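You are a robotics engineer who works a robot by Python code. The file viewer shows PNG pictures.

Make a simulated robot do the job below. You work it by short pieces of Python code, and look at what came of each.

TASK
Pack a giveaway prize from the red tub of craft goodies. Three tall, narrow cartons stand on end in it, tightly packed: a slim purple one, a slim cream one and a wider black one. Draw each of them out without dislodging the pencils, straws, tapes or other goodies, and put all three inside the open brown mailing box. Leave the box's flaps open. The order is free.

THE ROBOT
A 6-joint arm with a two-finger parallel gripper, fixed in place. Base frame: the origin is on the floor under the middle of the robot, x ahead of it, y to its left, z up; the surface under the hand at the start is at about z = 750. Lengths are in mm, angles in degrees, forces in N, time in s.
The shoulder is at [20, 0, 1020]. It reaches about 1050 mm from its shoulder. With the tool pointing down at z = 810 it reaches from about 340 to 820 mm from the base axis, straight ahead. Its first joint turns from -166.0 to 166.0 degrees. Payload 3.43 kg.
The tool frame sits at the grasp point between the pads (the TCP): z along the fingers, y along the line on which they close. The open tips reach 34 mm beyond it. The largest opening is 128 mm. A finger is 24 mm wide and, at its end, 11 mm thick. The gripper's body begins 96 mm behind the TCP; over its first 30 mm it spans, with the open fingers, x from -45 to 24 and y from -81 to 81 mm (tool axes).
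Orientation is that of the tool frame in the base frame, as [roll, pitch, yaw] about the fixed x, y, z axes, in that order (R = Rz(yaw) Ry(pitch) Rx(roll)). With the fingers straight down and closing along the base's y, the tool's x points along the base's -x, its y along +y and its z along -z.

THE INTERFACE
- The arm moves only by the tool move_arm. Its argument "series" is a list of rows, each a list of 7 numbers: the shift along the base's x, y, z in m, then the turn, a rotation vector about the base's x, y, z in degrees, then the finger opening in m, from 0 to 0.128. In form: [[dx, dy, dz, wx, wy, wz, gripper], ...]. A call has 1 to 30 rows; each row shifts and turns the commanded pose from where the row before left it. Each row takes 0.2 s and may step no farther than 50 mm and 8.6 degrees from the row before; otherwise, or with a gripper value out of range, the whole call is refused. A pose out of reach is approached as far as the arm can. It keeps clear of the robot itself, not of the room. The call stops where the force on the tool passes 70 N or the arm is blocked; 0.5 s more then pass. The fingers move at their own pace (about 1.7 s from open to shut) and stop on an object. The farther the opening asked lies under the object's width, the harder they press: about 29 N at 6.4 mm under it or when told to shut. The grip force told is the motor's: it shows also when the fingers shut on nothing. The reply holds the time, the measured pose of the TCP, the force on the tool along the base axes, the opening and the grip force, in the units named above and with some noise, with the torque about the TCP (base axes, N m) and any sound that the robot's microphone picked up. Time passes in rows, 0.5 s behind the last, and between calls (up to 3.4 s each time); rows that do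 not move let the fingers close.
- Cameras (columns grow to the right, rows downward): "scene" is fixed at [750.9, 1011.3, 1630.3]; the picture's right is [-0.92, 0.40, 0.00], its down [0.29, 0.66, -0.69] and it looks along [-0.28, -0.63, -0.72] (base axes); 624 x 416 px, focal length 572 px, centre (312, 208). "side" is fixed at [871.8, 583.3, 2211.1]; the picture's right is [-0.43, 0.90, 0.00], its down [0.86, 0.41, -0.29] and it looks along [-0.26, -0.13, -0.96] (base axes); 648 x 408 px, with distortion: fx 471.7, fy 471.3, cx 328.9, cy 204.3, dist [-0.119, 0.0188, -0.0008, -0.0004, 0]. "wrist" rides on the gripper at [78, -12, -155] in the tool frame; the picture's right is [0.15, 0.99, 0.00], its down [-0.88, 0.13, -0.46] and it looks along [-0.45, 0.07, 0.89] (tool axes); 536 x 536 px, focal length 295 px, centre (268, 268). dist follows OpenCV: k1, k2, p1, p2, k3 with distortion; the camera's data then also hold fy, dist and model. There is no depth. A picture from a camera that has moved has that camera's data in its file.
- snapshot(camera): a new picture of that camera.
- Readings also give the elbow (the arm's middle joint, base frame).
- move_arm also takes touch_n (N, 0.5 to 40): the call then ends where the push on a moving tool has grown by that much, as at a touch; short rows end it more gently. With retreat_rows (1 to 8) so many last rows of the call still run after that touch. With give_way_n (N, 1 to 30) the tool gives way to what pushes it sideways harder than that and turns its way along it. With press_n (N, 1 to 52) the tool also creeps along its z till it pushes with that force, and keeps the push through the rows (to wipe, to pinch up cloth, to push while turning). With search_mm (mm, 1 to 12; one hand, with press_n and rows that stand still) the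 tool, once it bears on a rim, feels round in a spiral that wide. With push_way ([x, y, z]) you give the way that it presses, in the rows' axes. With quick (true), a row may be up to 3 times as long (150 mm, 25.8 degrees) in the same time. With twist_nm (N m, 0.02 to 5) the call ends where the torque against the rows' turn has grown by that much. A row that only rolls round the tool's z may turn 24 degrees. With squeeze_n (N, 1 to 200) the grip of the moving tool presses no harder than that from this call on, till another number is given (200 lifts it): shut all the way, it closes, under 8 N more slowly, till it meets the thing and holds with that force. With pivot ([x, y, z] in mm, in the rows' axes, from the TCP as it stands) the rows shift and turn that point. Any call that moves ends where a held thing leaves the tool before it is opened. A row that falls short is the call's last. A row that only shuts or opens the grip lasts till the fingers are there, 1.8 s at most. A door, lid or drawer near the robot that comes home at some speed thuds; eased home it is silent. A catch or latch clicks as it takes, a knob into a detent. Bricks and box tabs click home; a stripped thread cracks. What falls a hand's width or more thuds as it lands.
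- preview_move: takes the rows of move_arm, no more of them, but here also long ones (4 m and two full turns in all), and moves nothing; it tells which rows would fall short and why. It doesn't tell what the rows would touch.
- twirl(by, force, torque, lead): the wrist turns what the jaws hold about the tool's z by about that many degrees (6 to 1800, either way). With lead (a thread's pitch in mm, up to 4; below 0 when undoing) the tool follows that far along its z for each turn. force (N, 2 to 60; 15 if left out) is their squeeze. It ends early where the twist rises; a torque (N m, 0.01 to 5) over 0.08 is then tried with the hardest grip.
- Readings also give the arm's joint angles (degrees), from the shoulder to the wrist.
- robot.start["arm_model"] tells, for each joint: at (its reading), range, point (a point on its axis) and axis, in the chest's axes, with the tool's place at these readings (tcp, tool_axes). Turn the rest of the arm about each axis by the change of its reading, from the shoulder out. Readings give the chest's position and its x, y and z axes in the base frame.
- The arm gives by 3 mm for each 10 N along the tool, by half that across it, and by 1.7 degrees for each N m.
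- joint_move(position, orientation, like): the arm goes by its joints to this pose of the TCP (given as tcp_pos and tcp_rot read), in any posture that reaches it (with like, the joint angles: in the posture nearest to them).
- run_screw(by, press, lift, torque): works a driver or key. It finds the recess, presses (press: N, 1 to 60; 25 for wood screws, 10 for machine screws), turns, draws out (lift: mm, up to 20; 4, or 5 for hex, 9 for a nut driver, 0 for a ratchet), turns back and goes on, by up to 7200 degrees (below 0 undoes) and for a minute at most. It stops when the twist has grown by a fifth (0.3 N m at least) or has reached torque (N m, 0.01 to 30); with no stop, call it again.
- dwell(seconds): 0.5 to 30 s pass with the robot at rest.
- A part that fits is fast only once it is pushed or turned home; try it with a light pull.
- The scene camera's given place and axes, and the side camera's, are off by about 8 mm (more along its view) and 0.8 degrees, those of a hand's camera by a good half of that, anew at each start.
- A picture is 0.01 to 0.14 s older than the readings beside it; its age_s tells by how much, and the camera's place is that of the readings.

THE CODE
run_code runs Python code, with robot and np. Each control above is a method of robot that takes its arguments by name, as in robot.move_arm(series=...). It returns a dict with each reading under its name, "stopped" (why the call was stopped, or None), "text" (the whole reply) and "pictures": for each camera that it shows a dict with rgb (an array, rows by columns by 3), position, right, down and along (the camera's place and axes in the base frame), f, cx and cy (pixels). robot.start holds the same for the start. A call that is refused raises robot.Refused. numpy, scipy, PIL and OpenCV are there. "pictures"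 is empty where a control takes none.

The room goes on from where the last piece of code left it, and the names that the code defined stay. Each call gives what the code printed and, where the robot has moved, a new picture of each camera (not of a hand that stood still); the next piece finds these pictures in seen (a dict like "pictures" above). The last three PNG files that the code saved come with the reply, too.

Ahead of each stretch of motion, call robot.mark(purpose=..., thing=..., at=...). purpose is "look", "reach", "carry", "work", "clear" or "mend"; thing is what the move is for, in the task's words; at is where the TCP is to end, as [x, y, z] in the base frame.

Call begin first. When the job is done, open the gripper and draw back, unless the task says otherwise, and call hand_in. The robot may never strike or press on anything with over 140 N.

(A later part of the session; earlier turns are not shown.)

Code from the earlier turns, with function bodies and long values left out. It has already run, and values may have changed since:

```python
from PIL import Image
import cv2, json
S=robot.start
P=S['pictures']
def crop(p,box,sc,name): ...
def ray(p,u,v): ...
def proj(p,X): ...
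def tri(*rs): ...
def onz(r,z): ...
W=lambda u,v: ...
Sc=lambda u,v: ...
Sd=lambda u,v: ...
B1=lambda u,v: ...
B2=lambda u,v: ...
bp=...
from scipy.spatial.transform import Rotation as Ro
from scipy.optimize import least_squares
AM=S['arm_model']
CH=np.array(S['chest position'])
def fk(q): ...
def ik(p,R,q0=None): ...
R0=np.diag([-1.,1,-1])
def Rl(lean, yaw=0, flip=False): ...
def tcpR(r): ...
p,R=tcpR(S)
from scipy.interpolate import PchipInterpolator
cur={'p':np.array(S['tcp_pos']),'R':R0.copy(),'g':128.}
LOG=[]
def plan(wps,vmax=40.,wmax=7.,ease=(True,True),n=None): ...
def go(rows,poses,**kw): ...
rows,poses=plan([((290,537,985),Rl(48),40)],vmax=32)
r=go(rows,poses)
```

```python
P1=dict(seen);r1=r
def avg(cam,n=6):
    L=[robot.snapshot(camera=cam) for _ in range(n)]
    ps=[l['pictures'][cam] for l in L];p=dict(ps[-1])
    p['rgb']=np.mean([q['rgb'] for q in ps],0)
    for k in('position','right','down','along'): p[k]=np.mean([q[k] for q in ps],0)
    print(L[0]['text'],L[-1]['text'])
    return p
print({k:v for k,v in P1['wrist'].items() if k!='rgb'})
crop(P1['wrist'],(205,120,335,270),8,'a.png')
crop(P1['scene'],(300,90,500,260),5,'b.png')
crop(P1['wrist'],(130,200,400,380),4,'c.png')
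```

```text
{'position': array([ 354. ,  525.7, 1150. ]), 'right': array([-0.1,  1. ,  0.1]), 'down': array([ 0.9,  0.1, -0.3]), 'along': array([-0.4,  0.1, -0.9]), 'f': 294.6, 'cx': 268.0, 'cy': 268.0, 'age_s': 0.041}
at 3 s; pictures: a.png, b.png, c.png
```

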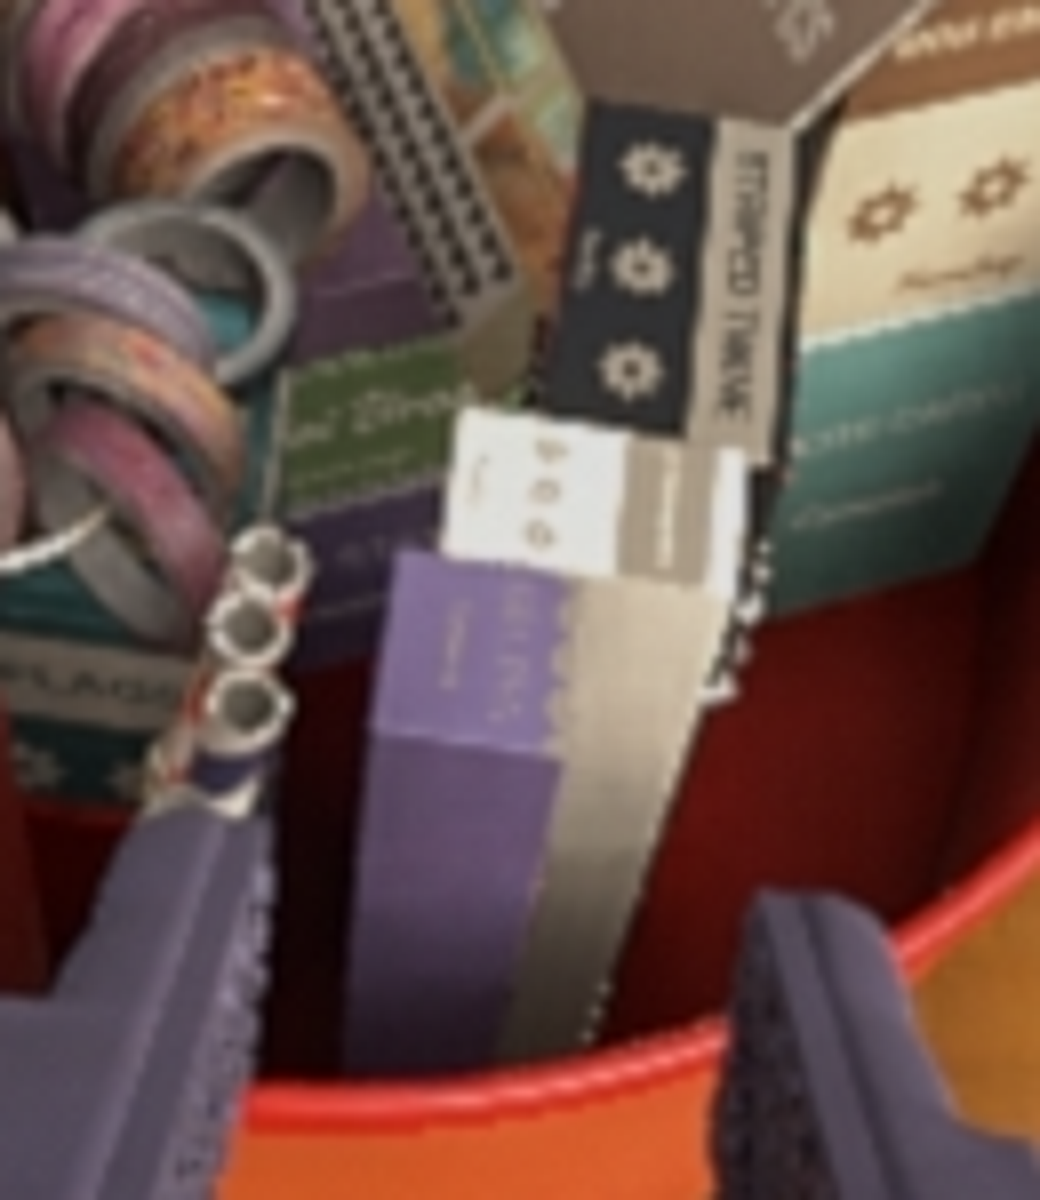

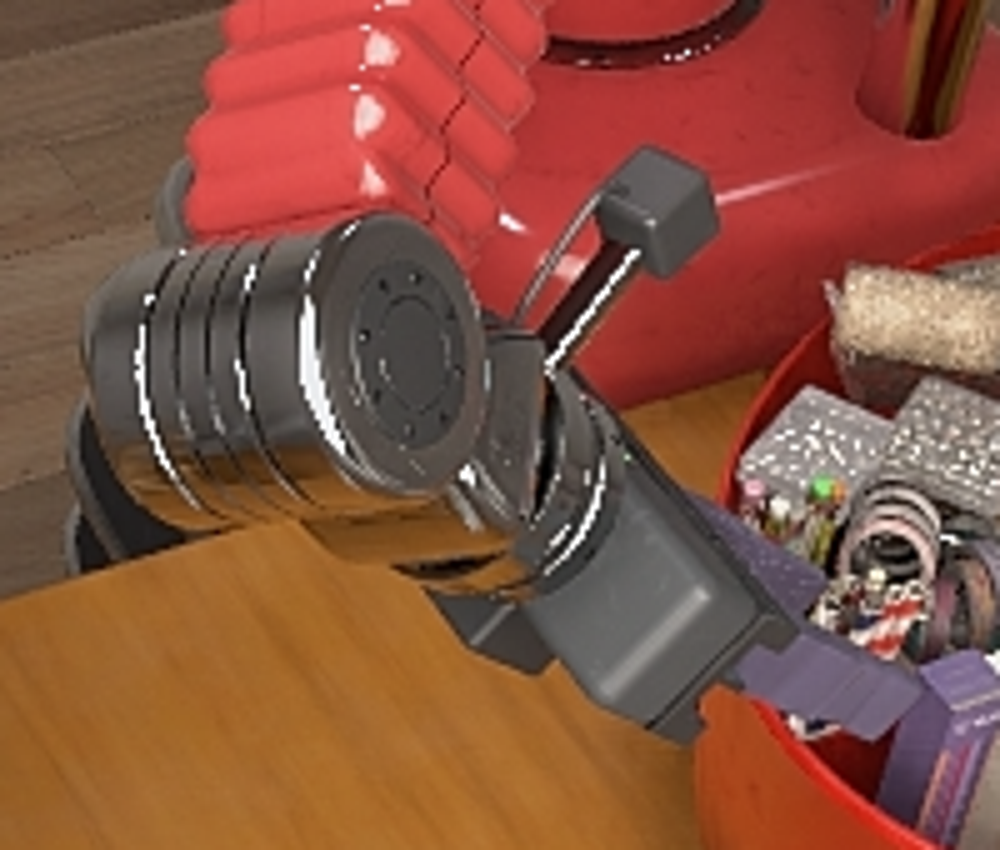

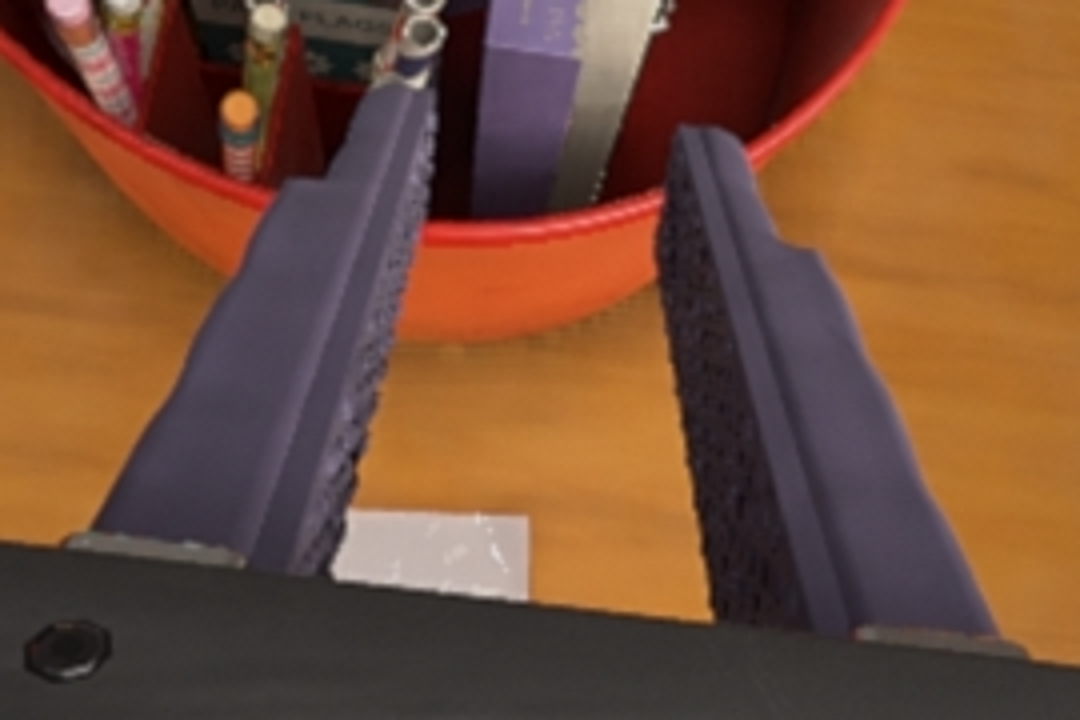

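```python
w0=lambda u,v:('W0',240+u/6,90+v/6)
w0b=lambda u,v:('W0',255+u/11,175+v/11)
w1=lambda u,v:('W1',205+u/8,120+v/8)
w1c=lambda u,v:('W1',130+u/4,200+v/4)
sc=lambda u,v:('Sc',465+u/10,200+v/10)
scb=lambda u,v:('Sc',440+u/13,175+v/13)
sd=lambda u,v:('Sd',370+u/16,105+v/16)
b1=lambda u,v:('Sc',u/3,130+v/3)
b2=lambda u,v:('Sd',190+u/5,170+v/5)
V={'W0':(P['wrist'],'w'),'W1':(P1['wrist'],'w'),'Sc':(P['scene'],'sc'),'Sd':(P['side'],'sd')}
OB={'p+x-y':[w0b(745,540),w1(370,730),sc(190,236),sd(636,445)],
'p-x-y':[w0b(786,367),w1(397,549),sc(305,197),sd(675,335)],
'p-x+y':[w0b(950,398),w1(580,577),sc(372,283)],
'p+x+y':[w0b(910,568),w1(562,758),sc(250,325)],
'c+x-y':[w0b(822,368),w1(441,556),sc(320,210),sd(700,332)],
'c-x-y':[w0b(857,217),w1(461,407),sc(422,180),sd(738,252)],
'c-x+y':[w0(703,647),w1(746,448),sc(538,303)],
'c+x+y':[w0(680,737),w1(736,597),sc(436,340)],
'b-x-y':[w0(665,394),w1(588,100),sc(712,145)],
'b-x+y':[w0(787,412),w1(812,130),sc(812,245)],
'bf1':[w0(651,590),w1(633,370),sc(540,245),sd(858,252)],
'bf2':[w0(669,520),w1(643,266),sc(617,219),sd(888,184)],
'bf3':[w0(686,450),w1(652,168),sc(688,193),sd(917,116)],
's1':[w0b(692,583),w1(270,563),scb(556,425)],
's2':[w0b(672,642),w1(251,627),scb(510,435)],
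's3':[w0b(663,702),w1(247,710)],
'orange':[w0b(356,648),w1c(239,107),scb(196,435),sd(344,432)],
'bag-x+y':[w0(462,846),b2(1060,30),('Sc',440,308)],
'bag-x-y':[w0(182,838),('Sc',410,273)],
'bag+x-y':[('W0',266,281),b2(858,146),('Sc',356,295)],
'bag+x+y':[('W0',309.5,285),b2(1000,203),('Sc',382,338)],
}
OB['bag-x+y']=[w1c(528,517),b2(1060,30),('Sc',440,308)]
for k,(a,b) in bp.items(): OB[k]=[b1(*a),b2(*b)]
KN=[]
def known(view,r,t,uv):
    p,R=tcpR(r);KN.append((view,p+R@np.array(t,float),uv))
known('W0',S,(12,-64,34),(171.5,213.5));known('W0',S,(-12,-64,34),(171.5,244));known('W0',S,(12,64,34),(364,241.5));known('W0',S,(-12,64,34),(354.5,269))
known('W1',r1,(12,19.8,34),(300.2,231.5));known('W1',r1,(12,-19.8,34),(239,222.5));known('W1',r1,(-12,19.8,34),(294,258.7))
def corr(p,c):
    M=np.c_[p['right'],p['down'],p['along']];q=dict(p)
    q['position']=np.array(p['position'])+M@c[:3];M=M@Ro.from_rotvec(c[3:],degrees=True).as_matrix()
    q['right'],q['down'],q['along']=M.T;return q
def BA():
    global C,X
    keys=list(OB);X0=[tri(*[ray(V[v][0],a,b) for v,a,b in OB[k]])[0] for k in keys]
    def f(x):
        C={'w':x[:6],'sc':x[6:12],'sd':x[12:18]};cam={v:corr(V[v][0],C[V[v][1]]) for v in V}
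        res=[x[:6]/[2.5,2.5,3.5,.3,.3,.3],x[6:12]/[5,5,8,.55,.55,.55],x[12:18]/[5,5,8,.55,.55,.55]]
        for k,Y in zip(keys,x[18:].reshape(-1,3)):
            for v,a,b in OB[k]: res.append((proj(cam[v],Y)[0]-[a,b])/.6)
            if k.startswith('bag'): res.append([(Y[2]-752)/3])
            if k.startswith('floor'): res.append([(Y[2]-754)/3])
        for v,Y,uv in KN: res.append((proj(cam[v],Y)[0]-uv)/.8)
        return np.concatenate(res)
    s=least_squares(f,np.r_[np.zeros(18),np.ravel(X0)],loss='soft_l1',x_scale='jac',max_nfev=60)
    x=s.x;C={'w':x[:6],'sc':x[6:12],'sd':x[12:18]};X=dict(zip(keys,x[18:].reshape(-1,3)))
    print({k:np.round(v,2).tolist() for k,v in C.items()},np.sqrt(np.mean(s.fun**2)))
    for k in keys: print(k,X[k],[round(float(np.linalg.norm(proj(corr(V[v][0],C[V[v][1]]),X[k])[0]-[a,b])),1) for v,a,b in OB[k]])
    print([ (proj(corr(V[v][0],C[V[v][1]]),Y)[0]-uv) for v,Y,uv in KN])
BA()
```

```text
{'w': [1.37, 1.05, 5.78, 0.46, -0.16, 0.03], 'sc': [3.57, -2.31, 3.82, 0.61, 0.05, -0.48], 'sd': [-2.14, 0.74, -2.46, -0.05, -0.49, 0.19]} 0.6877996072225727
p+x-y [214.9 522.3 921.8] [0.3, 0.3, 0.7, 0.8]
p-x-y [191.  522.3 921.7] [0.3, 0.2, 0.6, 0.3]
p-x+y [191.8 543.4 922.6] [0.5, 0.5, 0.7]
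p+x+y [215.6 543.5 922.6] [0.9, 0.5, 0.9]
c+x-y [190.7 527.  921.7] [0.2, 0.3, 0.3, 0.5]
c-x-y [170.4 527.1 922. ] [0.5, 0.1, 0.6, 0.3]
c-x+y [170.4 560.6 922.9] [0.6, 0.2, 0.6]
c+x+y [191.9 560.8 923.9] [0.6, 0.2, 0.3]
b-x-y [116.9 538.1 918.3] [0.3, 0.4, 0.6]
b-x+y [117.  566.1 919.4] [0.3, 0.3, 0.7]
bf1 [159.3 546.7 919.8] [0.2, 0.1, 0.1, 0.1]
bf2 [143.2 546.7 919.5] [0.2, 0.1, 0.1, 0.0]
bf3 [127.7 546.4 919.4] [0.3, 0.2, 0.1, 0.2]
s1 [214.1 510.6 948.2] [0.1, 0.1, 0.4]
s2 [221.8 509.9 948.6] [0.1, 0.1, 0.3]
s3 [230.4 510.7 947.3] [0.1, 0.1]
orange [238.1 473.2 921.4] [0.1, 0.2, 0.4, 0.1]
bag-x+y [287.1 553.6 754.9] [0.4, 0.2, 0.5]
bag-x-y [294.5 457.2 750.1] [0.3, 0.3]
bag+x-y [416.1 465.5 753.4] [0.3, 0.5, 0.4]
bag+x+y [413.5 565.2 752. ] [0.3, 0.2, 0.2]
rim -x-y [599.9 275.6 882.7] [0.1, 0.2]
rim +x-y [914.5 274.7 881.3] [0.1, 0.1]
rim +x+y [916.9 508.2 873.5] [0.1, 0.2]
rim -x+y [598.7 507.6 871.7] [0.1, 0.1]
flap-y a [598.8 225.  989. ] [0.1, 0.2]
flap-y b [916.1 226.2 990.2] [0.2, 0.4]
flap-x a [553.7 276.5 988.5] [0.1, 0.2]
flap-x b [553.1 505.6 988. ] [0.1, 0.1]
flap+y a [599.4 555.7 992.1] [0.1, 0.3]
flap+y b [916.6 556.7 994.3] [0.0, 0.0]
floor -x-y [601.8 277.6 752.9] [0.4, 0.6]
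floor +x-y [910.7 277.9 755. ] [0.2, 0.3]
[array([ 0.2, -0.5]), array([0.3, 3. ]), array([-0.1, -1.3]), array([-0.5,  2.5]), array([-0.2, -0.8]), array([ 1.7, -0.4]), array([-0.7,  4.2])]
at 3 s; pictures: none, as the robot has not moved
```

```python
for k in ('p+x-y','p-x-y','p+x+y','c-x-y','bf1','bf3','s1','s2','s3','orange','bag-x+y'):
    o=[ray(V[v][0],a,b) for v,a,b in OB[k] if v[0]=='W']
    if len(o)>1: print(k,*tri(*o))
KN_all=list(KN);KN=[]
BA()
crop(P1['wrist'],(205,200,345,300),8,'a.png')
crop(P['wrist'],(255,220,325,295),12,'b.png')
crop(P['scene'],(345,262,450,345),10,'c.png')
```

```text
p+x-y [216.2 522.  924.2] [0.9, 0.9]
p-x-y [192.1 522.  923.9] [0.7, 0.7]
p+x+y [216.5 544.  925.2] [1.6, 1.6]
c-x-y [171.3 526.7 923.9] [0.4, 0.4]
bf1 [159.7 546.8 921.3] [0.6, 0.6]
bf3 [127.9 546.5 920.8] [0.4, 0.4]
s1 [214.8 510.3 950.3] [0.8, 0.8]
s2 [222.8 509.5 950.8] [0.8, 0.8]
s3 [231.5 510.4 949.7] [0.8, 0.8]
orange [239.5 472.7 923.8] [0.8, 0.8]
{'w': [0.53, -0.58, 3.02, 0.45, -0.26, 0.07], 'sc': [3.41, -2.43, 1.33, 0.74, 0.06, -0.47], 'sd': [-2.41, 0.62, -7.41, 0.02, -0.55, 0.22]} 0.4419962337950239
p+x-y [213.  520.6 922.4] [0.2, 0.3, 0.7, 0.7]
p-x-y [189.  520.6 922.4] [0.3, 0.2, 0.6, 0.3]
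p-x+y [189.8 541.9 923.3] [0.5, 0.5, 0.7]
p+x+y [213.7 542.1 923.1] [0.8, 0.5, 0.8]
c+x-y [188.7 525.4 922.4] [0.2, 0.3, 0.3, 0.5]
c-x-y [168.3 525.4 922.8] [0.5, 0.1, 0.5, 0.3]
c-x+y [168.3 559.2 923.8] [0.5, 0.2, 0.7]
c+x+y [189.9 559.4 924.6] [0.5, 0.1, 0.4]
b-x-y [114.7 536.5 919.3] [0.2, 0.4, 0.6]
b-x+y [114.8 564.7 920.5] [0.3, 0.3, 0.7]
bf1 [157.2 545.2 920.6] [0.2, 0.1, 0.0, 0.1]
bf2 [141.1 545.2 920.4] [0.3, 0.1, 0.1, 0.0]
bf3 [125.6 544.9 920.4] [0.3, 0.2, 0.2, 0.2]
s1 [212.1 508.8 948.9] [0.1, 0.1, 0.4]
s2 [219.9 508.1 949.3] [0.1, 0.1, 0.3]
s3 [228.6 509.  947.9] [0.0, 0.0]
orange [236.4 471.1 921.9] [0.2, 0.1, 0.3, 0.2]
bag-x+y [286.2 552.  755.7] [0.3, 0.1, 0.4]
bag-x-y [292.7 455.1 750.3] [0.3, 0.3]
bag+x-y [414.8 463.2 753.5] [0.3, 0.5, 0.4]
bag+x+y [412.2 563.4 752. ] [0.2, 0.2, 0.2]
rim -x-y [599.4 272.9 883.6] [0.1, 0.2]
rim +x-y [915.  271.9 881.8] [0.1, 0.1]
rim +x+y [917.5 506.2 873.5] [0.1, 0.2]
rim -x+y [598.1 505.7 872. ] [0.1, 0.1]
flap-y a [598.3 222.3 990.3] [0.1, 0.2]
flap-y b [916.7 223.5 991.2] [0.2, 0.4]
flap-x a [553.  274.  989.7] [0.1, 0.2]
flap-x b [552.5 503.9 988.7] [0.1, 0.1]
flap+y a [598.9 554.2 992.6] [0.1, 0.3]
flap+y b [917.3 555.1 994.5] [0.0, 0.0]
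floor -x-y [601.1 274.5 753.1] [0.4, 0.6]
floor +x-y [911.1 274.9 755. ] [0.2, 0.3]
[]
at 3 s; pictures: a.png, b.png, c.png
```

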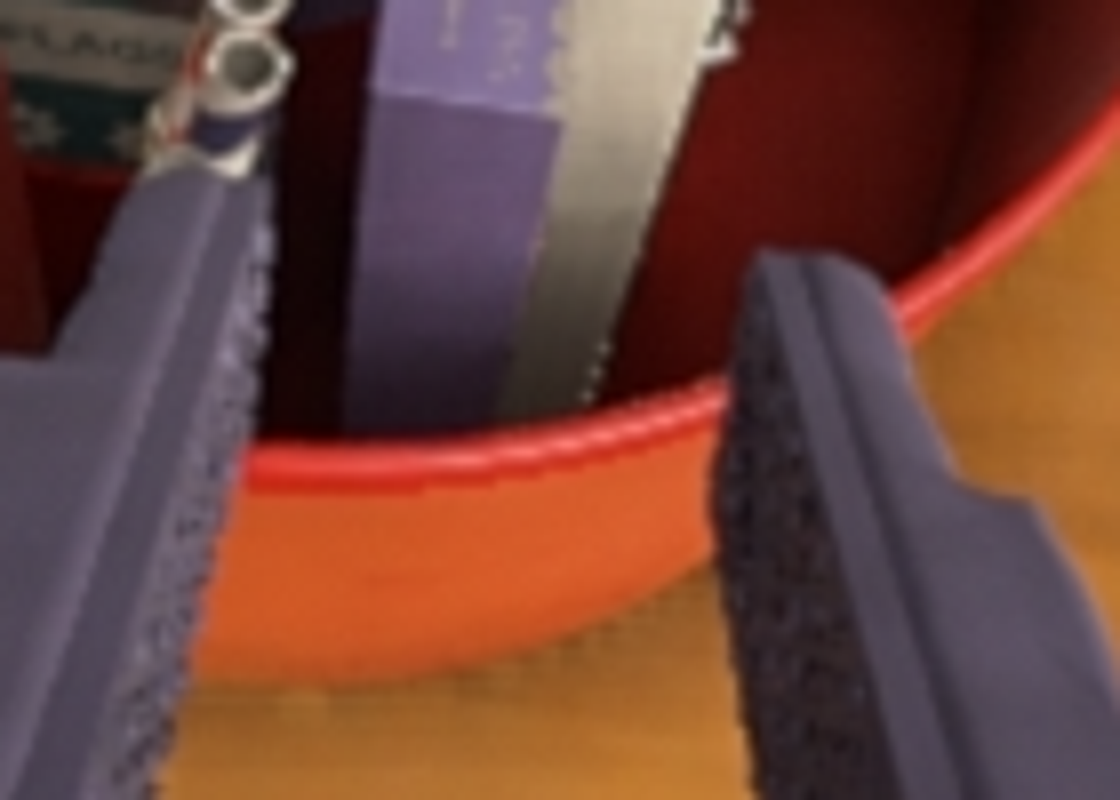

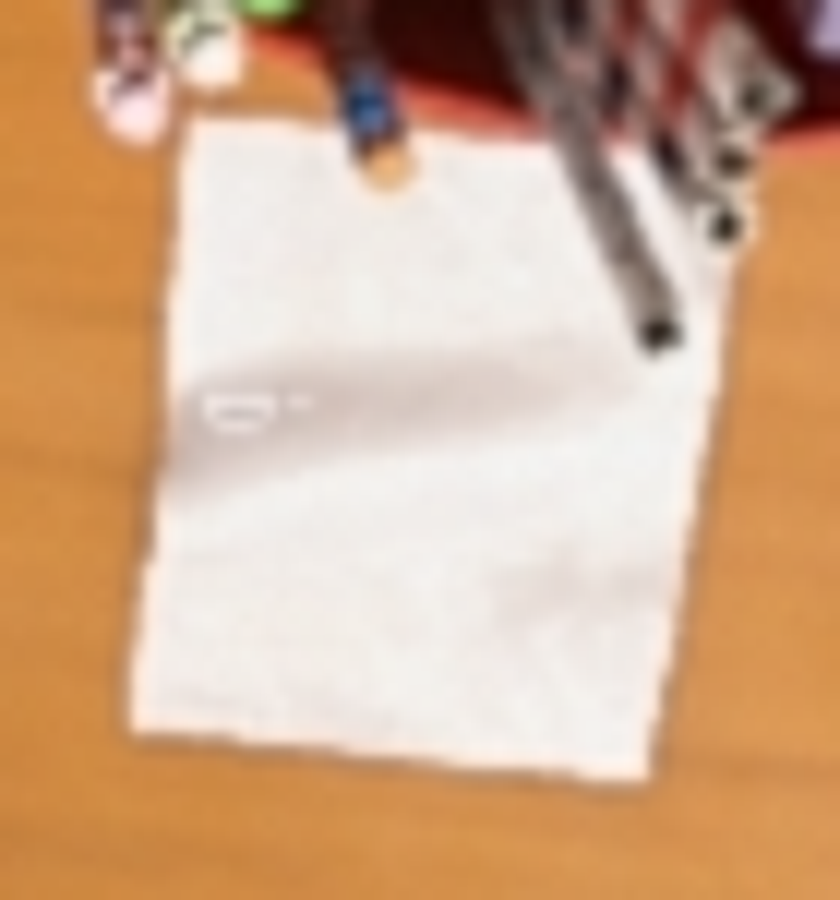

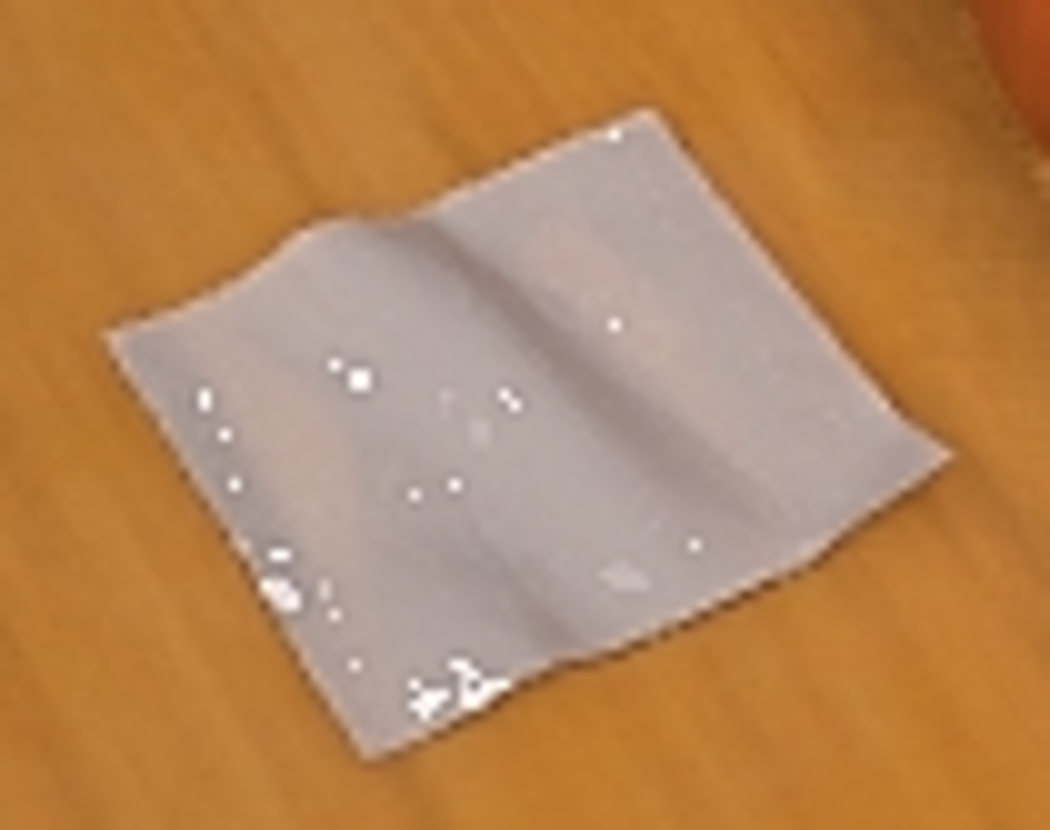

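```python
KN=[]
known('W0',S,(10.5,-64,33),(171.5,213.5));known('W0',S,(-10.5,-64,33),(171.5,244));known('W0',S,(10.5,64,33),(364,241.5));known('W0',S,(-10.5,64,33),(354.5,269))
known('W1',r1,(10.5,19.8,33),(300,231.5));known('W1',r1,(10.5,-19.8,33),(239.3,222.5));known('W1',r1,(-10.5,19.8,33),(294,260))
import io,contextlib
with contextlib.redirect_stdout(io.StringIO()) as f_: BA()
t=f_.getvalue().splitlines();print('\n'.join(t[:17]+t[-1:]))
def rr(o): return ray(corr(V[o[0]][0],C[V[o[0]][1]]),o[1],o[2])
def line(*segs):
    A=[];b=[]
    for a,c in segs:
        o,d1=rr(a);_,d2=rr(c);n=np.cross(d1,d2);n/=np.linalg.norm(n);A.append(n);b.append(n@o)
    A=np.array(A);b=np.array(b)
    return lambda z: np.linalg.lstsq(A[:,:2],b-A[:,2]*z,rcond=None)[0]
L1=line((w0b(692,583),w0b(562,410)),(scb(556,425),scb(425,750)))
L4=line((w0b(602,797),w0b(495,570)),(scb(345,450),scb(247,800)))
Lp=line((w1(370,730),w1(342,1070)),(sc(190,236),sc(102,500)))
Lp2=line((w1(562,758),w1(495,1060)),(sc(250,325),sc(180,555)))
Lc=line((w1(736,597),w1(600,1040)),(sc(436,340),sc(340,635)))
for z in (948,920,900,880,860): print(z,'s1',L1(z),'s4',L4(z),'p',Lp(z),Lp2(z),'c',Lc(z))
# rim ellipse
from scipy.optimize import minimize
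rim=[w0(*q) for q in [(480,850),(700,793),(900,638),(1075,383),(200,793),(10,640)]]+[('Sc',430+u/5,110+v/5) for u,v in [(66,450),(135,630),(300,765),(600,828),(850,775),(560,95),(850,160),(130,280)]]+[w1c(*q) for q in [(10,60),(130,145),(250,197),(470,233),(620,210),(800,130),(890,15)]]
def fe(x):
    out=[]
    for o in rim:
        q=onz(rr(o),x[4])[:2]-x[:2];c,s=np.cos(x[5]),np.sin(x[5]);q=[c*q[0]+s*q[1],-s*q[0]+c*q[1]]
        out.append((np.hypot(q[0]/x[2],q[1]/x[3])-1)*180)
    return out
e=least_squares(fe,[50,490,200,160,865,0]);print(e.x,e.fun)
print('tape',tri(rr(w0b(600,255)),rr(w1(205,580))),tri(rr(w0b(560,100)),rr(w1(150,355)),rr(scb(740,405))))
```

```text
{'w': [1.58, 2.26, 5.63, 0.48, -0.22, -0.07], 'sc': [3.13, -1.91, 3.53, 0.61, 0.02, -0.46], 'sd': [-2.23, 0.91, -2.75, -0.09, -0.51, 0.18]} 0.46809916272718693
p+x-y [216.  522.3 921.4] [0.3, 0.3, 0.7, 0.7]
p-x-y [192.  522.3 921.3] [0.3, 0.2, 0.6, 0.3]
p-x+y [192.8 543.4 922.3] [0.5, 0.5, 0.7]
p+x+y [216.6 543.6 922.2] [0.9, 0.5, 0.9]
c+x-y [191.8 527.  921.4] [0.1, 0.3, 0.3, 0.5]
c-x-y [171.4 527.  921.6] [0.5, 0.1, 0.6, 0.3]
c-x+y [171.3 560.5 922.5] [0.7, 0.2, 0.6]
c+x+y [192.9 560.8 923.5] [0.7, 0.2, 0.4]
b-x-y [117.8 538.  917.8] [0.3, 0.5, 0.6]
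b-x+y [117.8 566.  918.9] [0.4, 0.3, 0.7]
bf1 [160.2 546.7 919.3] [0.1, 0.0, 0.0, 0.1]
bf2 [144.1 546.6 919. ] [0.1, 0.0, 0.1, 0.0]
bf3 [128.6 546.3 919. ] [0.2, 0.1, 0.1, 0.2]
s1 [215.2 510.6 947.9] [0.1, 0.1, 0.3]
s2 [223.  509.9 948.3] [0.1, 0.1, 0.3]
s3 [231.6 510.8 947. ] [0.1, 0.1]
[array([-0. ,  0.3]), array([-0.1, -0.3]), array([-0.4, -0.2]), array([ 0.4, -0.2]), array([-0.3,  0.2]), array([1. , 0.5]), array([-0.2,  0. ])]
948 s1 [211.2 506.6] s4 [244.5 504.9] p [213.4 521.7] [217.5 542.8] c [194.  560.1]
920 s1 [216.3 508.8] s4 [238.2 498.6] p [213.9 522. ] [217.  543.2] c [193.3 560.7]
900 s1 [219.9 510.4] s4 [233.7 494.1] p [214.2 522.2] [216.6 543.5] c [192.8 561.1]
880 s1 [223.5 512. ] s4 [229.1 489.6] p [214.6 522.4] [216.2 543.7] c [192.4 561.5]
860 s1 [227.1 513.6] s4 [224.6 485.1] p [214.9 522.5] [215.8 544. ] c [191.9 561.9]
[ 30.4 473.4 220.6 169.5 878.9   0.4] [-0.3  0.3 -0.   0.1  1.3 -0.7  0.4 -0.7  1.   0.3 -0.2  0.4 -0.2 -1.2
  1.2  0.6 -0.3 -1.1 -1.6  1.1 -0.5]
tape (array([185.8, 498.8, 900.7]), [0.4, 0.4]) (array([163.2, 488.9, 911.9]), [2.3, 0.4, 1.9])
at 3 s; pictures: none, as the robot has not moved
```

```python
print('tub foot',[onz(rr(w1c(*q)),752) for q in [(400,341),(500,333),(600,305),(650,280)]])
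L1=line((w0b(692,583),w0b(562,410)),(scb(556,425),scb(425,750)),(w1(270,563),w1(180,780)))
for z in (948,920,905,880): print(z,L1(z))
# box surface points
x0,x1,y0,y1,zr,zf=600,916,276,508,880,993
def quad(a,b,c,d,st=6):
    a,b,c,d=map(lambda v:np.array(v,float),(a,b,c,d))
    n=int(np.linalg.norm(b-a)/st)+2;m=int(np.linalg.norm(d-a)/st)+2
    u,v=[g.reshape(-1,1) for g in np.meshgrid(np.linspace(0,1,n),np.linspace(0,1,m))]
    return (1-v)*(a+(b-a)*u)+v*(d+(c-d)*u)
def mkbox():
    global BOX
    cs=[(x0,y0),(x1,y0),(x1,y1),(x0,y1)];out=[(0,-50),(50,0),(0,48),(-47,0)];L=[]
    for i in range(4):
        a,b,o=np.array(cs[i]),np.array(cs[(i+1)%4]),np.array(out[i])
        L+=[quad([*a,750],[*b,750],[*b,zr],[*a,zr]),quad([*a,zr],[*b,zr],[*(b+o),zf],[*(a+o),zf])]
    BOX=np.vstack(L)
mkbox()
def dbox(Q,lo,hi):
    d=np.maximum(np.array(lo)-Q,Q-np.array(hi));return (np.linalg.norm(np.maximum(d,0),axis=1)+np.minimum(d.max(1),0)).min()
def dseg(Q,a,b):
    a=np.array(a,float);b=np.array(b,float);t=np.clip((Q-a)@(b-a)/((b-a)@(b-a)),0,1);return np.linalg.norm(Q-a-t[:,None]*(b-a),axis=1).min()
def clear(p,R,g=30,held=None):
    p=np.array(p,float);q,e,ok=ik(p,R);pts=fk(q)[2];Q=(BOX-p)@R
    d={'fing':dbox(Q,(-12,-g/2-17,-96),(12,g/2+17,34)),'body':min(dbox(Q,(-26,-75,-155),(26,75,-96)),dbox(Q,(-62,-25,-160),(0,25,-105))),'cam':dseg(Q,(30,0,-175),(84,-12,-167))-20,
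       'link':dseg(Q,(0,0,-160),(0,0,-251))-38,'wrist':dseg(Q,(0,0,-250),(0,0,-251))-55,'fore':dseg(BOX,pts[4],pts[5])-46}
    if held is not None:
        c,Rc,h=held;d['held']=dbox((Q-c)@Rc,-h,h)
    return q,e,ok,{k:int(round(v)) for k,v in d.items()}
def tip(t,R): return np.array(t,float)-34*R[:,2]
for a in (70,73,76):
    for t in [(228,535,898),(197,533,890),(203,541,960),(207,541,1030)]:
        print(a,t,*clear(tip(t,Rl(a,3)),Rl(a,3)))
for g in (14,17,20):
    for t in [(745,392,760),(760,392,760)]:
        print(g,t,*clear(tip(t,Rl(-g)),Rl(-g)))
```

```text
tub foot [array([233. , 503.6, 752. ]), array([225.3, 537.5, 752. ]), array([209.9, 571.5, 752. ]), array([197.8, 588.7, 752. ])]
948 [215.4 510.6]
920 [212.3 505.1]
905 [210.7 502.1]
880 [207.9 497.1]
70 (228, 535, 898) [-49.1  60.7   0.   62.3  46.5 111.2  40.4] 0.0 True {'fing': 207, 'body': 143, 'cam': 124, 'link': 33, 'wrist': 16, 'fore': 25}
70 (197, 533, 890) [-50.9  58.    0.   68.9  46.9 107.4  38.4] 0.0 True {'fing': 239, 'body': 175, 'cam': 154, 'link': 59, 'wrist': 42, 'fore': 51}
70 (203, 541, 960) [-50.9  54.    0.   65.8  48.8 112.2  44.1] 0.0 True {'fing': 222, 'body': 149, 'cam': 162, 'link': 77, 'wrist': 60, 'fore': 69}
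70 (207, 541, 1030) [-50.7  50.    0.   62.7  51.1 116.9  49.9] 0.0 False {'fing': 229, 'body': 150, 'cam': 195, 'link': 125, 'wrist': 108, 'fore': 117}
73 (228, 535, 898) [-48.8  62.4   0.   61.   48.3 113.3  40.7] 0.0 True {'fing': 207, 'body': 144, 'cam': 119, 'link': 30, 'wrist': 13, 'fore': 22}
73 (197, 533, 890) [-50.6  59.8   0.   67.7  48.5 109.5  38.4] 0.0 True {'fing': 239, 'body': 176, 'cam': 149, 'link': 57, 'wrist': 40, 'fore': 49}
73 (203, 541, 960) [-50.6  55.5   0.   65.   50.7 114.   44.2] 0.0 True {'fing': 221, 'body': 151, 'cam': 154, 'link': 66, 'wrist': 49, 'fore': 58}
73 (207, 541, 1030) [-50.4  51.3   0.   62.3  53.1 118.4  50.1] 0.0 False {'fing': 226, 'body': 147, 'cam': 185, 'link': 111, 'wrist': 94, 'fore': 103}
76 (228, 535, 898) [-48.6  64.2   0.   59.7  50.1 115.4  41. ] 0.0 False {'fing': 207, 'body': 144, 'cam': 116, 'link': 31, 'wrist': 14, 'fore': 22}
76 (197, 533, 890) [-50.3  61.5   0.   66.5  50.2 111.6  38.6] 0.0 True {'fing': 239, 'body': 176, 'cam': 146, 'link': 57, 'wrist': 40, 'fore': 49}
76 (203, 541, 960) [-50.4  57.    0.   64.2  52.5 115.9  44.4] 0.0 False {'fing': 220, 'body': 154, 'cam': 147, 'link': 57, 'wrist': 40, 'fore': 49}
76 (207, 541, 1030) [-50.1  52.6   0.   62.   55.2 120.   50.3] 0.0 False {'fing': 223, 'body': 145, 'cam': 175, 'link': 97, 'wrist': 80, 'fore': 89}
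14 (745, 392, 760) [-30.8  64.8   0.   47.7  -8.6  55.7  34.9] 0.0 True {'fing': 84, 'body': 41, 'cam': 15, 'link': 79, 'wrist': 75, 'fore': 47}
14 (760, 392, 760) [-30.2  68.1   0.   41.2  -8.2  58.8  33.8] 0.0 True {'fing': 84, 'body': 41, 'cam': 29, 'link': 93, 'wrist': 89, 'fore': 46}
17 (745, 392, 760) [-31.4  62.4   0.   53.  -11.4  50.5  37.5] 0.0 True {'fing': 84, 'body': 41, 'cam': 4, 'link': 69, 'wrist': 60, 'fore': 41}
17 (760, 392, 760) [-30.8  65.2   0.   47.5 -10.8  53.1  36.2] 0.0 True {'fing': 84, 'body': 41, 'cam': 18, 'link': 83, 'wrist': 74, 'fore': 44}
20 (745, 392, 760) [-31.9  60.5   0.   57.6 -14.6  45.7  40.7] 0.0 True {'fing': 84, 'body': 41, 'cam': -6, 'link': 59, 'wrist': 46, 'fore': 34}
20 (760, 392, 760) [-31.3  62.9   0.   52.7 -13.9  47.9  39.2] 0.0 True {'fing': 84, 'body': 41, 'cam': 7, 'link': 72, 'wrist': 59, 'fore': 38}
at 3 s; pictures: none, as the robot has not moved
```

```python
def T(t,R,g,*v): return (tip(t,R),R,g,*v)
def chk(poses,held=None):
    for p,R,g in poses:
        q,e,ok,d=clear(p,R,g,held);print(p+34*R[:,2],'g%.0f'%g,q[[3,4,5]],e,ok,d)
rows,poses=plan([T((250,541,922),Rl(58,2),29),T((225,536,899),Rl(69,3),29)],vmax=14,wmax=4)
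chk(poses);print(robot.preview_move(series=rows)['text'])
```

```text
[264.1 537.8 958.1] g38 [ 64.9  35.6 101.8] 0.0 True {'fing': 188, 'body': 112, 'cam': 179, 'link': 129, 'wrist': 118, 'fore': 127}
[262.1 539.2 949.5] g35 [ 64.3  36.5 102.5] 0.0 True {'fing': 185, 'body': 107, 'cam': 169, 'link': 117, 'wrist': 103, 'fore': 113}
[258.4 540.4 938.8] g32 [ 63.5  37.8 103.6] 0.0 True {'fing': 183, 'body': 103, 'cam': 158, 'link': 101, 'wrist': 85, 'fore': 94}
[253.9 541.  929. ] g30 [ 62.9  39.2 104.8] 0.0 True {'fing': 184, 'body': 104, 'cam': 148, 'link': 84, 'wrist': 67, 'fore': 76}
[248.8 540.9 920.1] g29 [ 62.4  40.7 106.1] 0.0 True {'fing': 187, 'body': 109, 'cam': 139, 'link': 68, 'wrist': 51, 'fore': 60}
[242.3 540.1 912.2] g29 [ 62.3  42.4 107.5] 0.0 True {'fing': 192, 'body': 119, 'cam': 133, 'link': 53, 'wrist': 36, 'fore': 45}
[234.2 538.4 905.1] g29 [ 62.5  44.2 108.8] 0.0 True {'fing': 199, 'body': 132, 'cam': 129, 'link': 42, 'wrist': 25, 'fore': 34}
[227.8 536.8 900.7] g29 [ 62.9  45.5 109.8] 0.0 True {'fing': 206, 'body': 142, 'cam': 129, 'link': 38, 'wrist': 21, 'fore': 30}
[225. 536. 899.] g29 [ 63.1  46.1 110.2] 0.0 True {'fing': 209, 'body': 146, 'cam': 129, 'link': 38, 'wrist': 21, 'fore': 30}
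every row is in reach
at 3 s; pictures: scene, wrist, side
```

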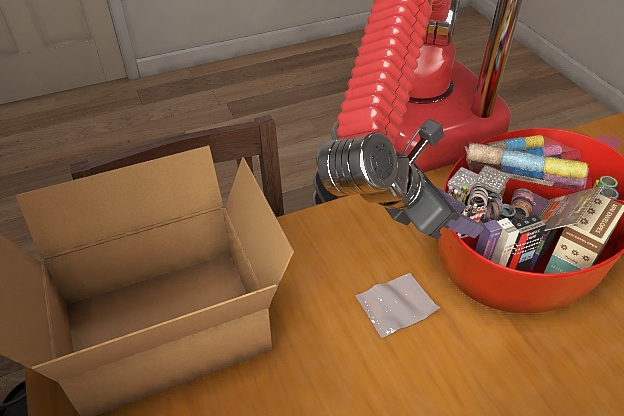

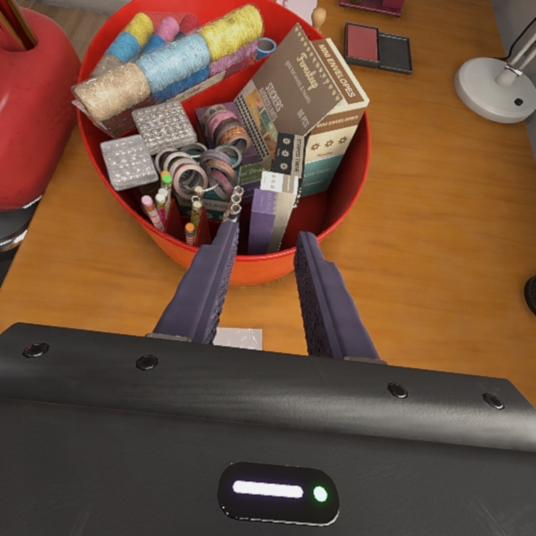

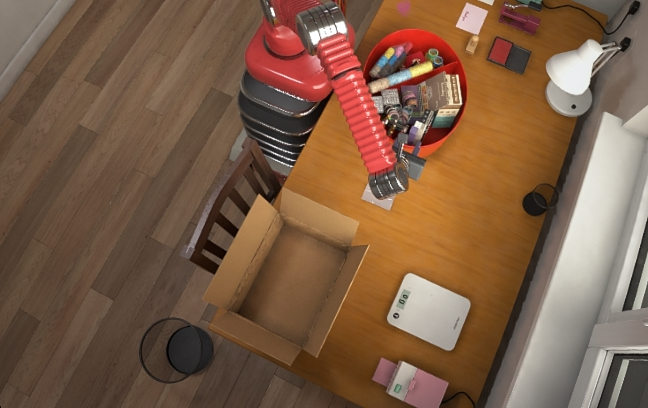

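```python
for x in rows: x[6]=.029
robot.mark(purpose='reach',thing='slim purple carton',at=[229,535,900])
r2=go(rows,poses);P2=r2['pictures']
def ov(p,c,box,sc,name,pts):
    im=Image.fromarray(np.asarray(p['rgb']).astype('uint8')).crop(box);im=np.array(im.resize((im.width*sc,im.height*sc),Image.BICUBIC))
    for u in (proj(corr(p,C[c]),np.array(pts,float))-box[:2])*sc: cv2.circle(im,(int(u[0]),int(u[1])),4,(0,255,0),1)
    Image.fromarray(im).save(name)
print(list(P2))
```

```text
time_s: 5.5
tcp_pos: [256.5, 538.6, 911.2]
tcp_rot: [-179.7, -69.1, -177.5]
wrist_force: [0.5, -0.5, 0.1]
moment: [0.03, 0.01, 0.04]
finger_gap: 28.8
finger_force: 0.0
joint angles: [-49.5, 59.5, 0.0, 63.3, 46.2, 110.2, 40.6]
elbow: [256.0, 278.3, 1188.4]
joints allow a turn about the tool's z of: [130.0, -210.0]
chest position: [0.4, 0.7, 1018.4]
chest axes: [[1.0, 0.0, -0.0004], [0.0, 1.0, -0.0001], [0.0004, 0.0001, 1.0]]
stopped None err [-0.2  0.9  0. ] [-0.1  0.1 -0.2]
[]
at 6 s; pictures: scene, wrist, side
```

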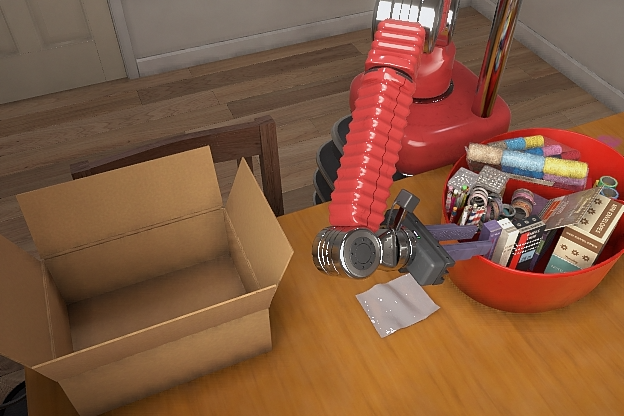

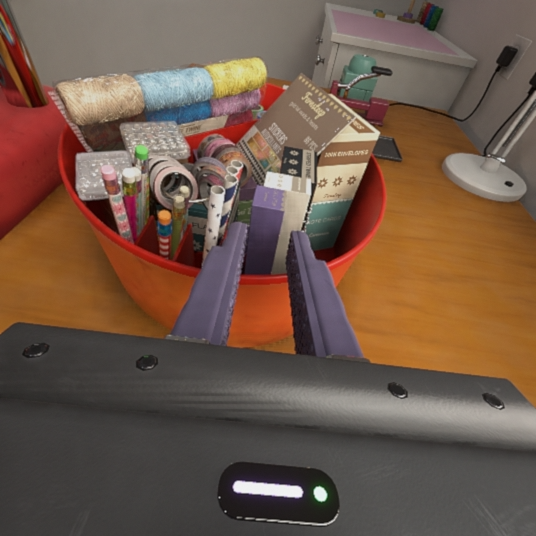

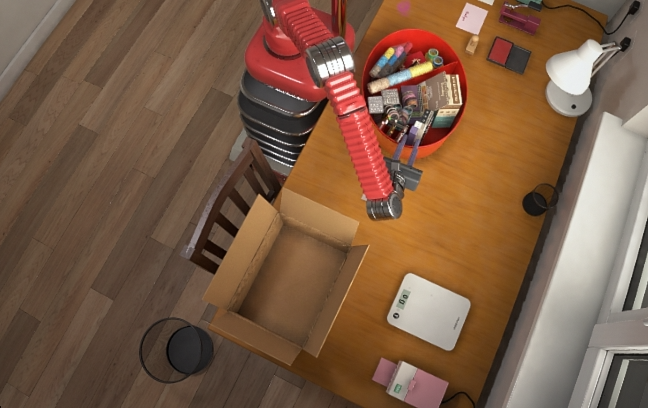

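```python
P2=dict(seen)
ov(P2['wrist'],'w',(190,100,340,290),6,'a.png',[X[k] for k in list(X)[:17]])
crop(P2['scene'],(230,150,560,350),4,'b.png')
crop(P2['side'],(320,100,460,280),6,'c.png')
```

```text
at 6 s; pictures: a.png, b.png, c.png
```

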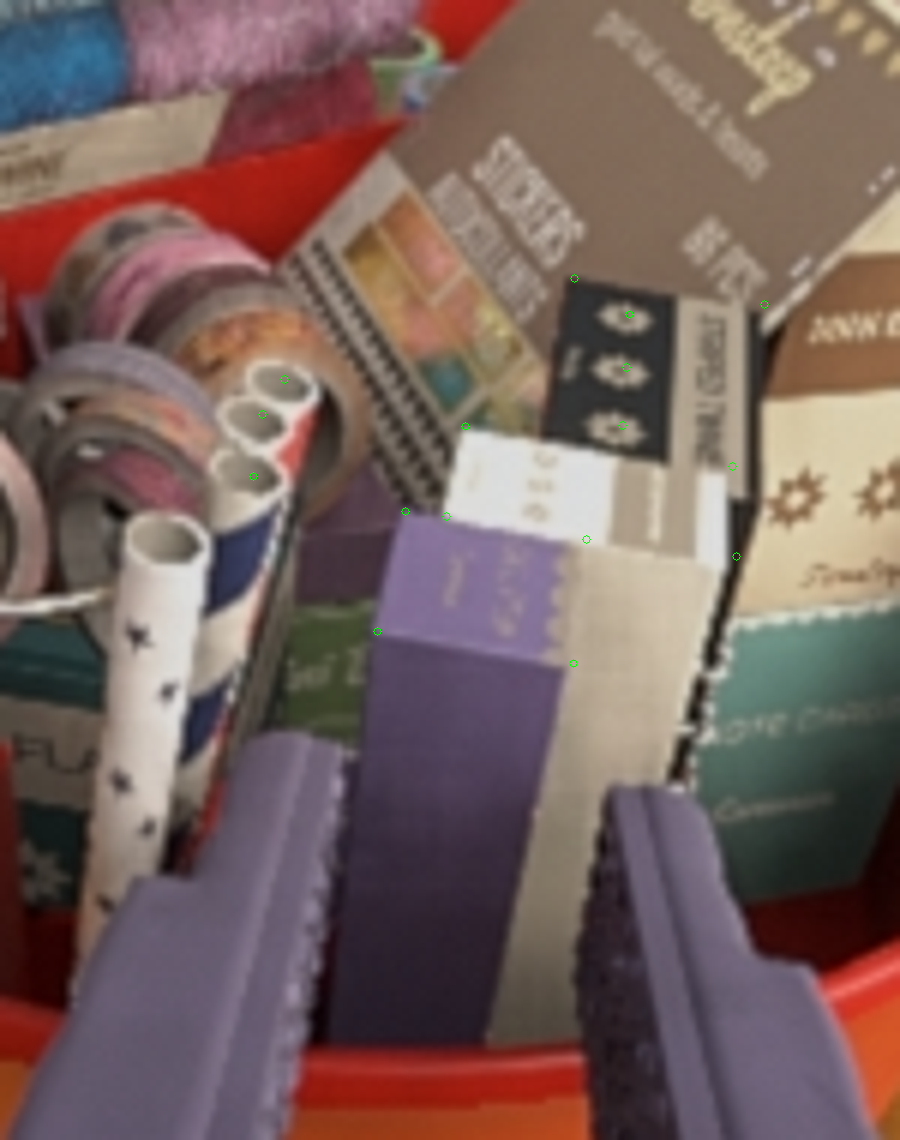

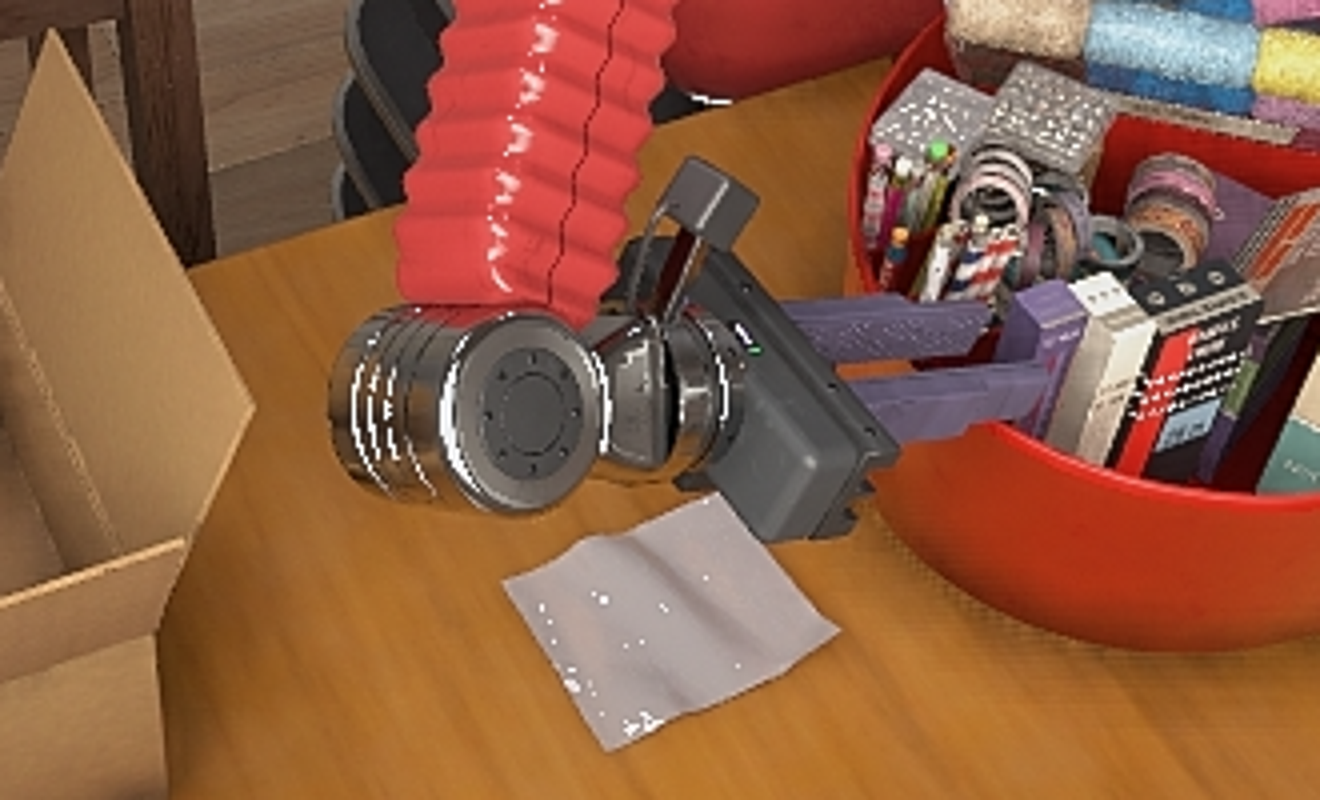

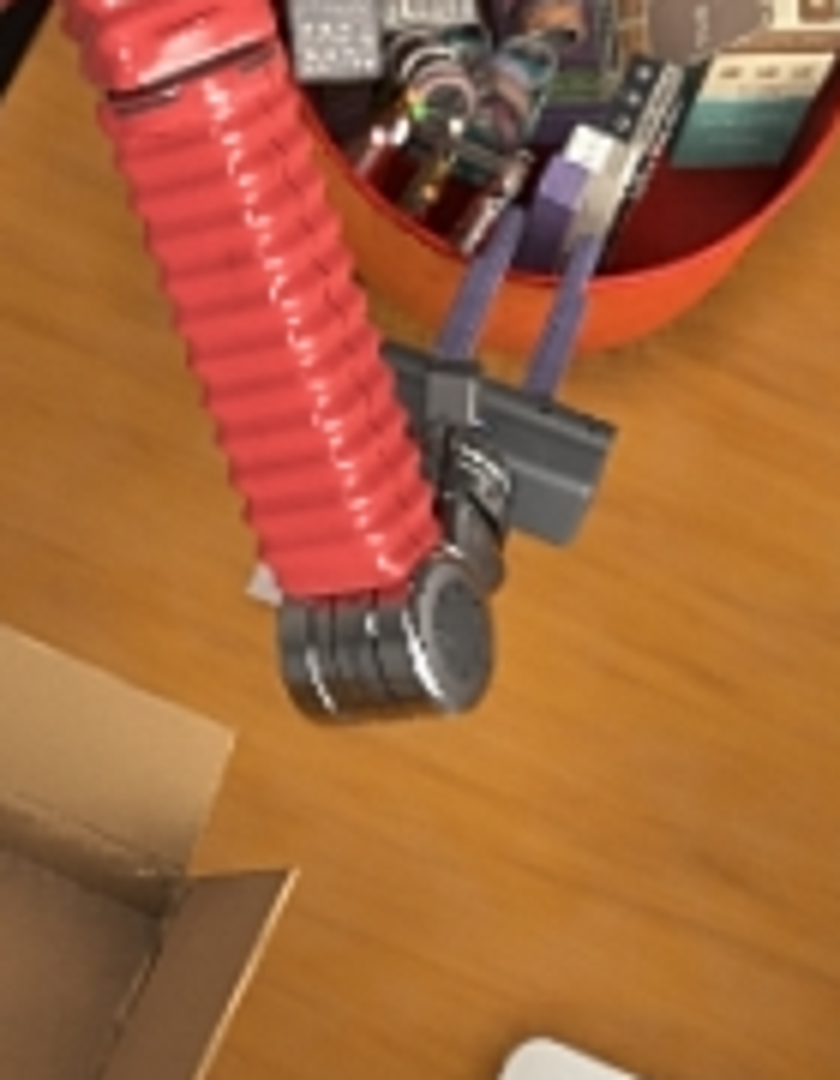

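```python
rows,poses=plan([T((218,532.8,897),Rl(70,3),29),T((198,531.8,891),Rl(72,3),29)],vmax=8,wmax=3)
rows.append([0,0,0,0,0,0,0.]);poses.append((poses[-1][0],poses[-1][1],0))
r3=go(rows,poses,squeeze_n=15)
```

```text
time_s: 8.2
tcp_pos: [230.6, 533.9, 902.1]
tcp_rot: [179.8, -72.2, -177.0]
wrist_force: [0.0, 0.0, 0.1]
moment: [-0.03, 0.07, 0.01]
finger_gap: 21.6
finger_force: 13.6
joint angles: [-50.6, 58.9, 0.0, 68.3, 48.2, 109.0, 38.5]
elbow: [250.5, 281.3, 1189.7]
joints allow a turn about the tool's z of: [130.0, -210.0]
chest position: [0.3, 0.7, 1018.4]
chest axes: [[1.0, 0.0, -0.0003], [0.0, 1.0, -0.0001], [0.0003, 0.0001, 1.0]]
stopped None err [0.3 0.4 0.6] [ 0.1  0.2 -0.2]
at 8 s; pictures: scene, wrist, side
```

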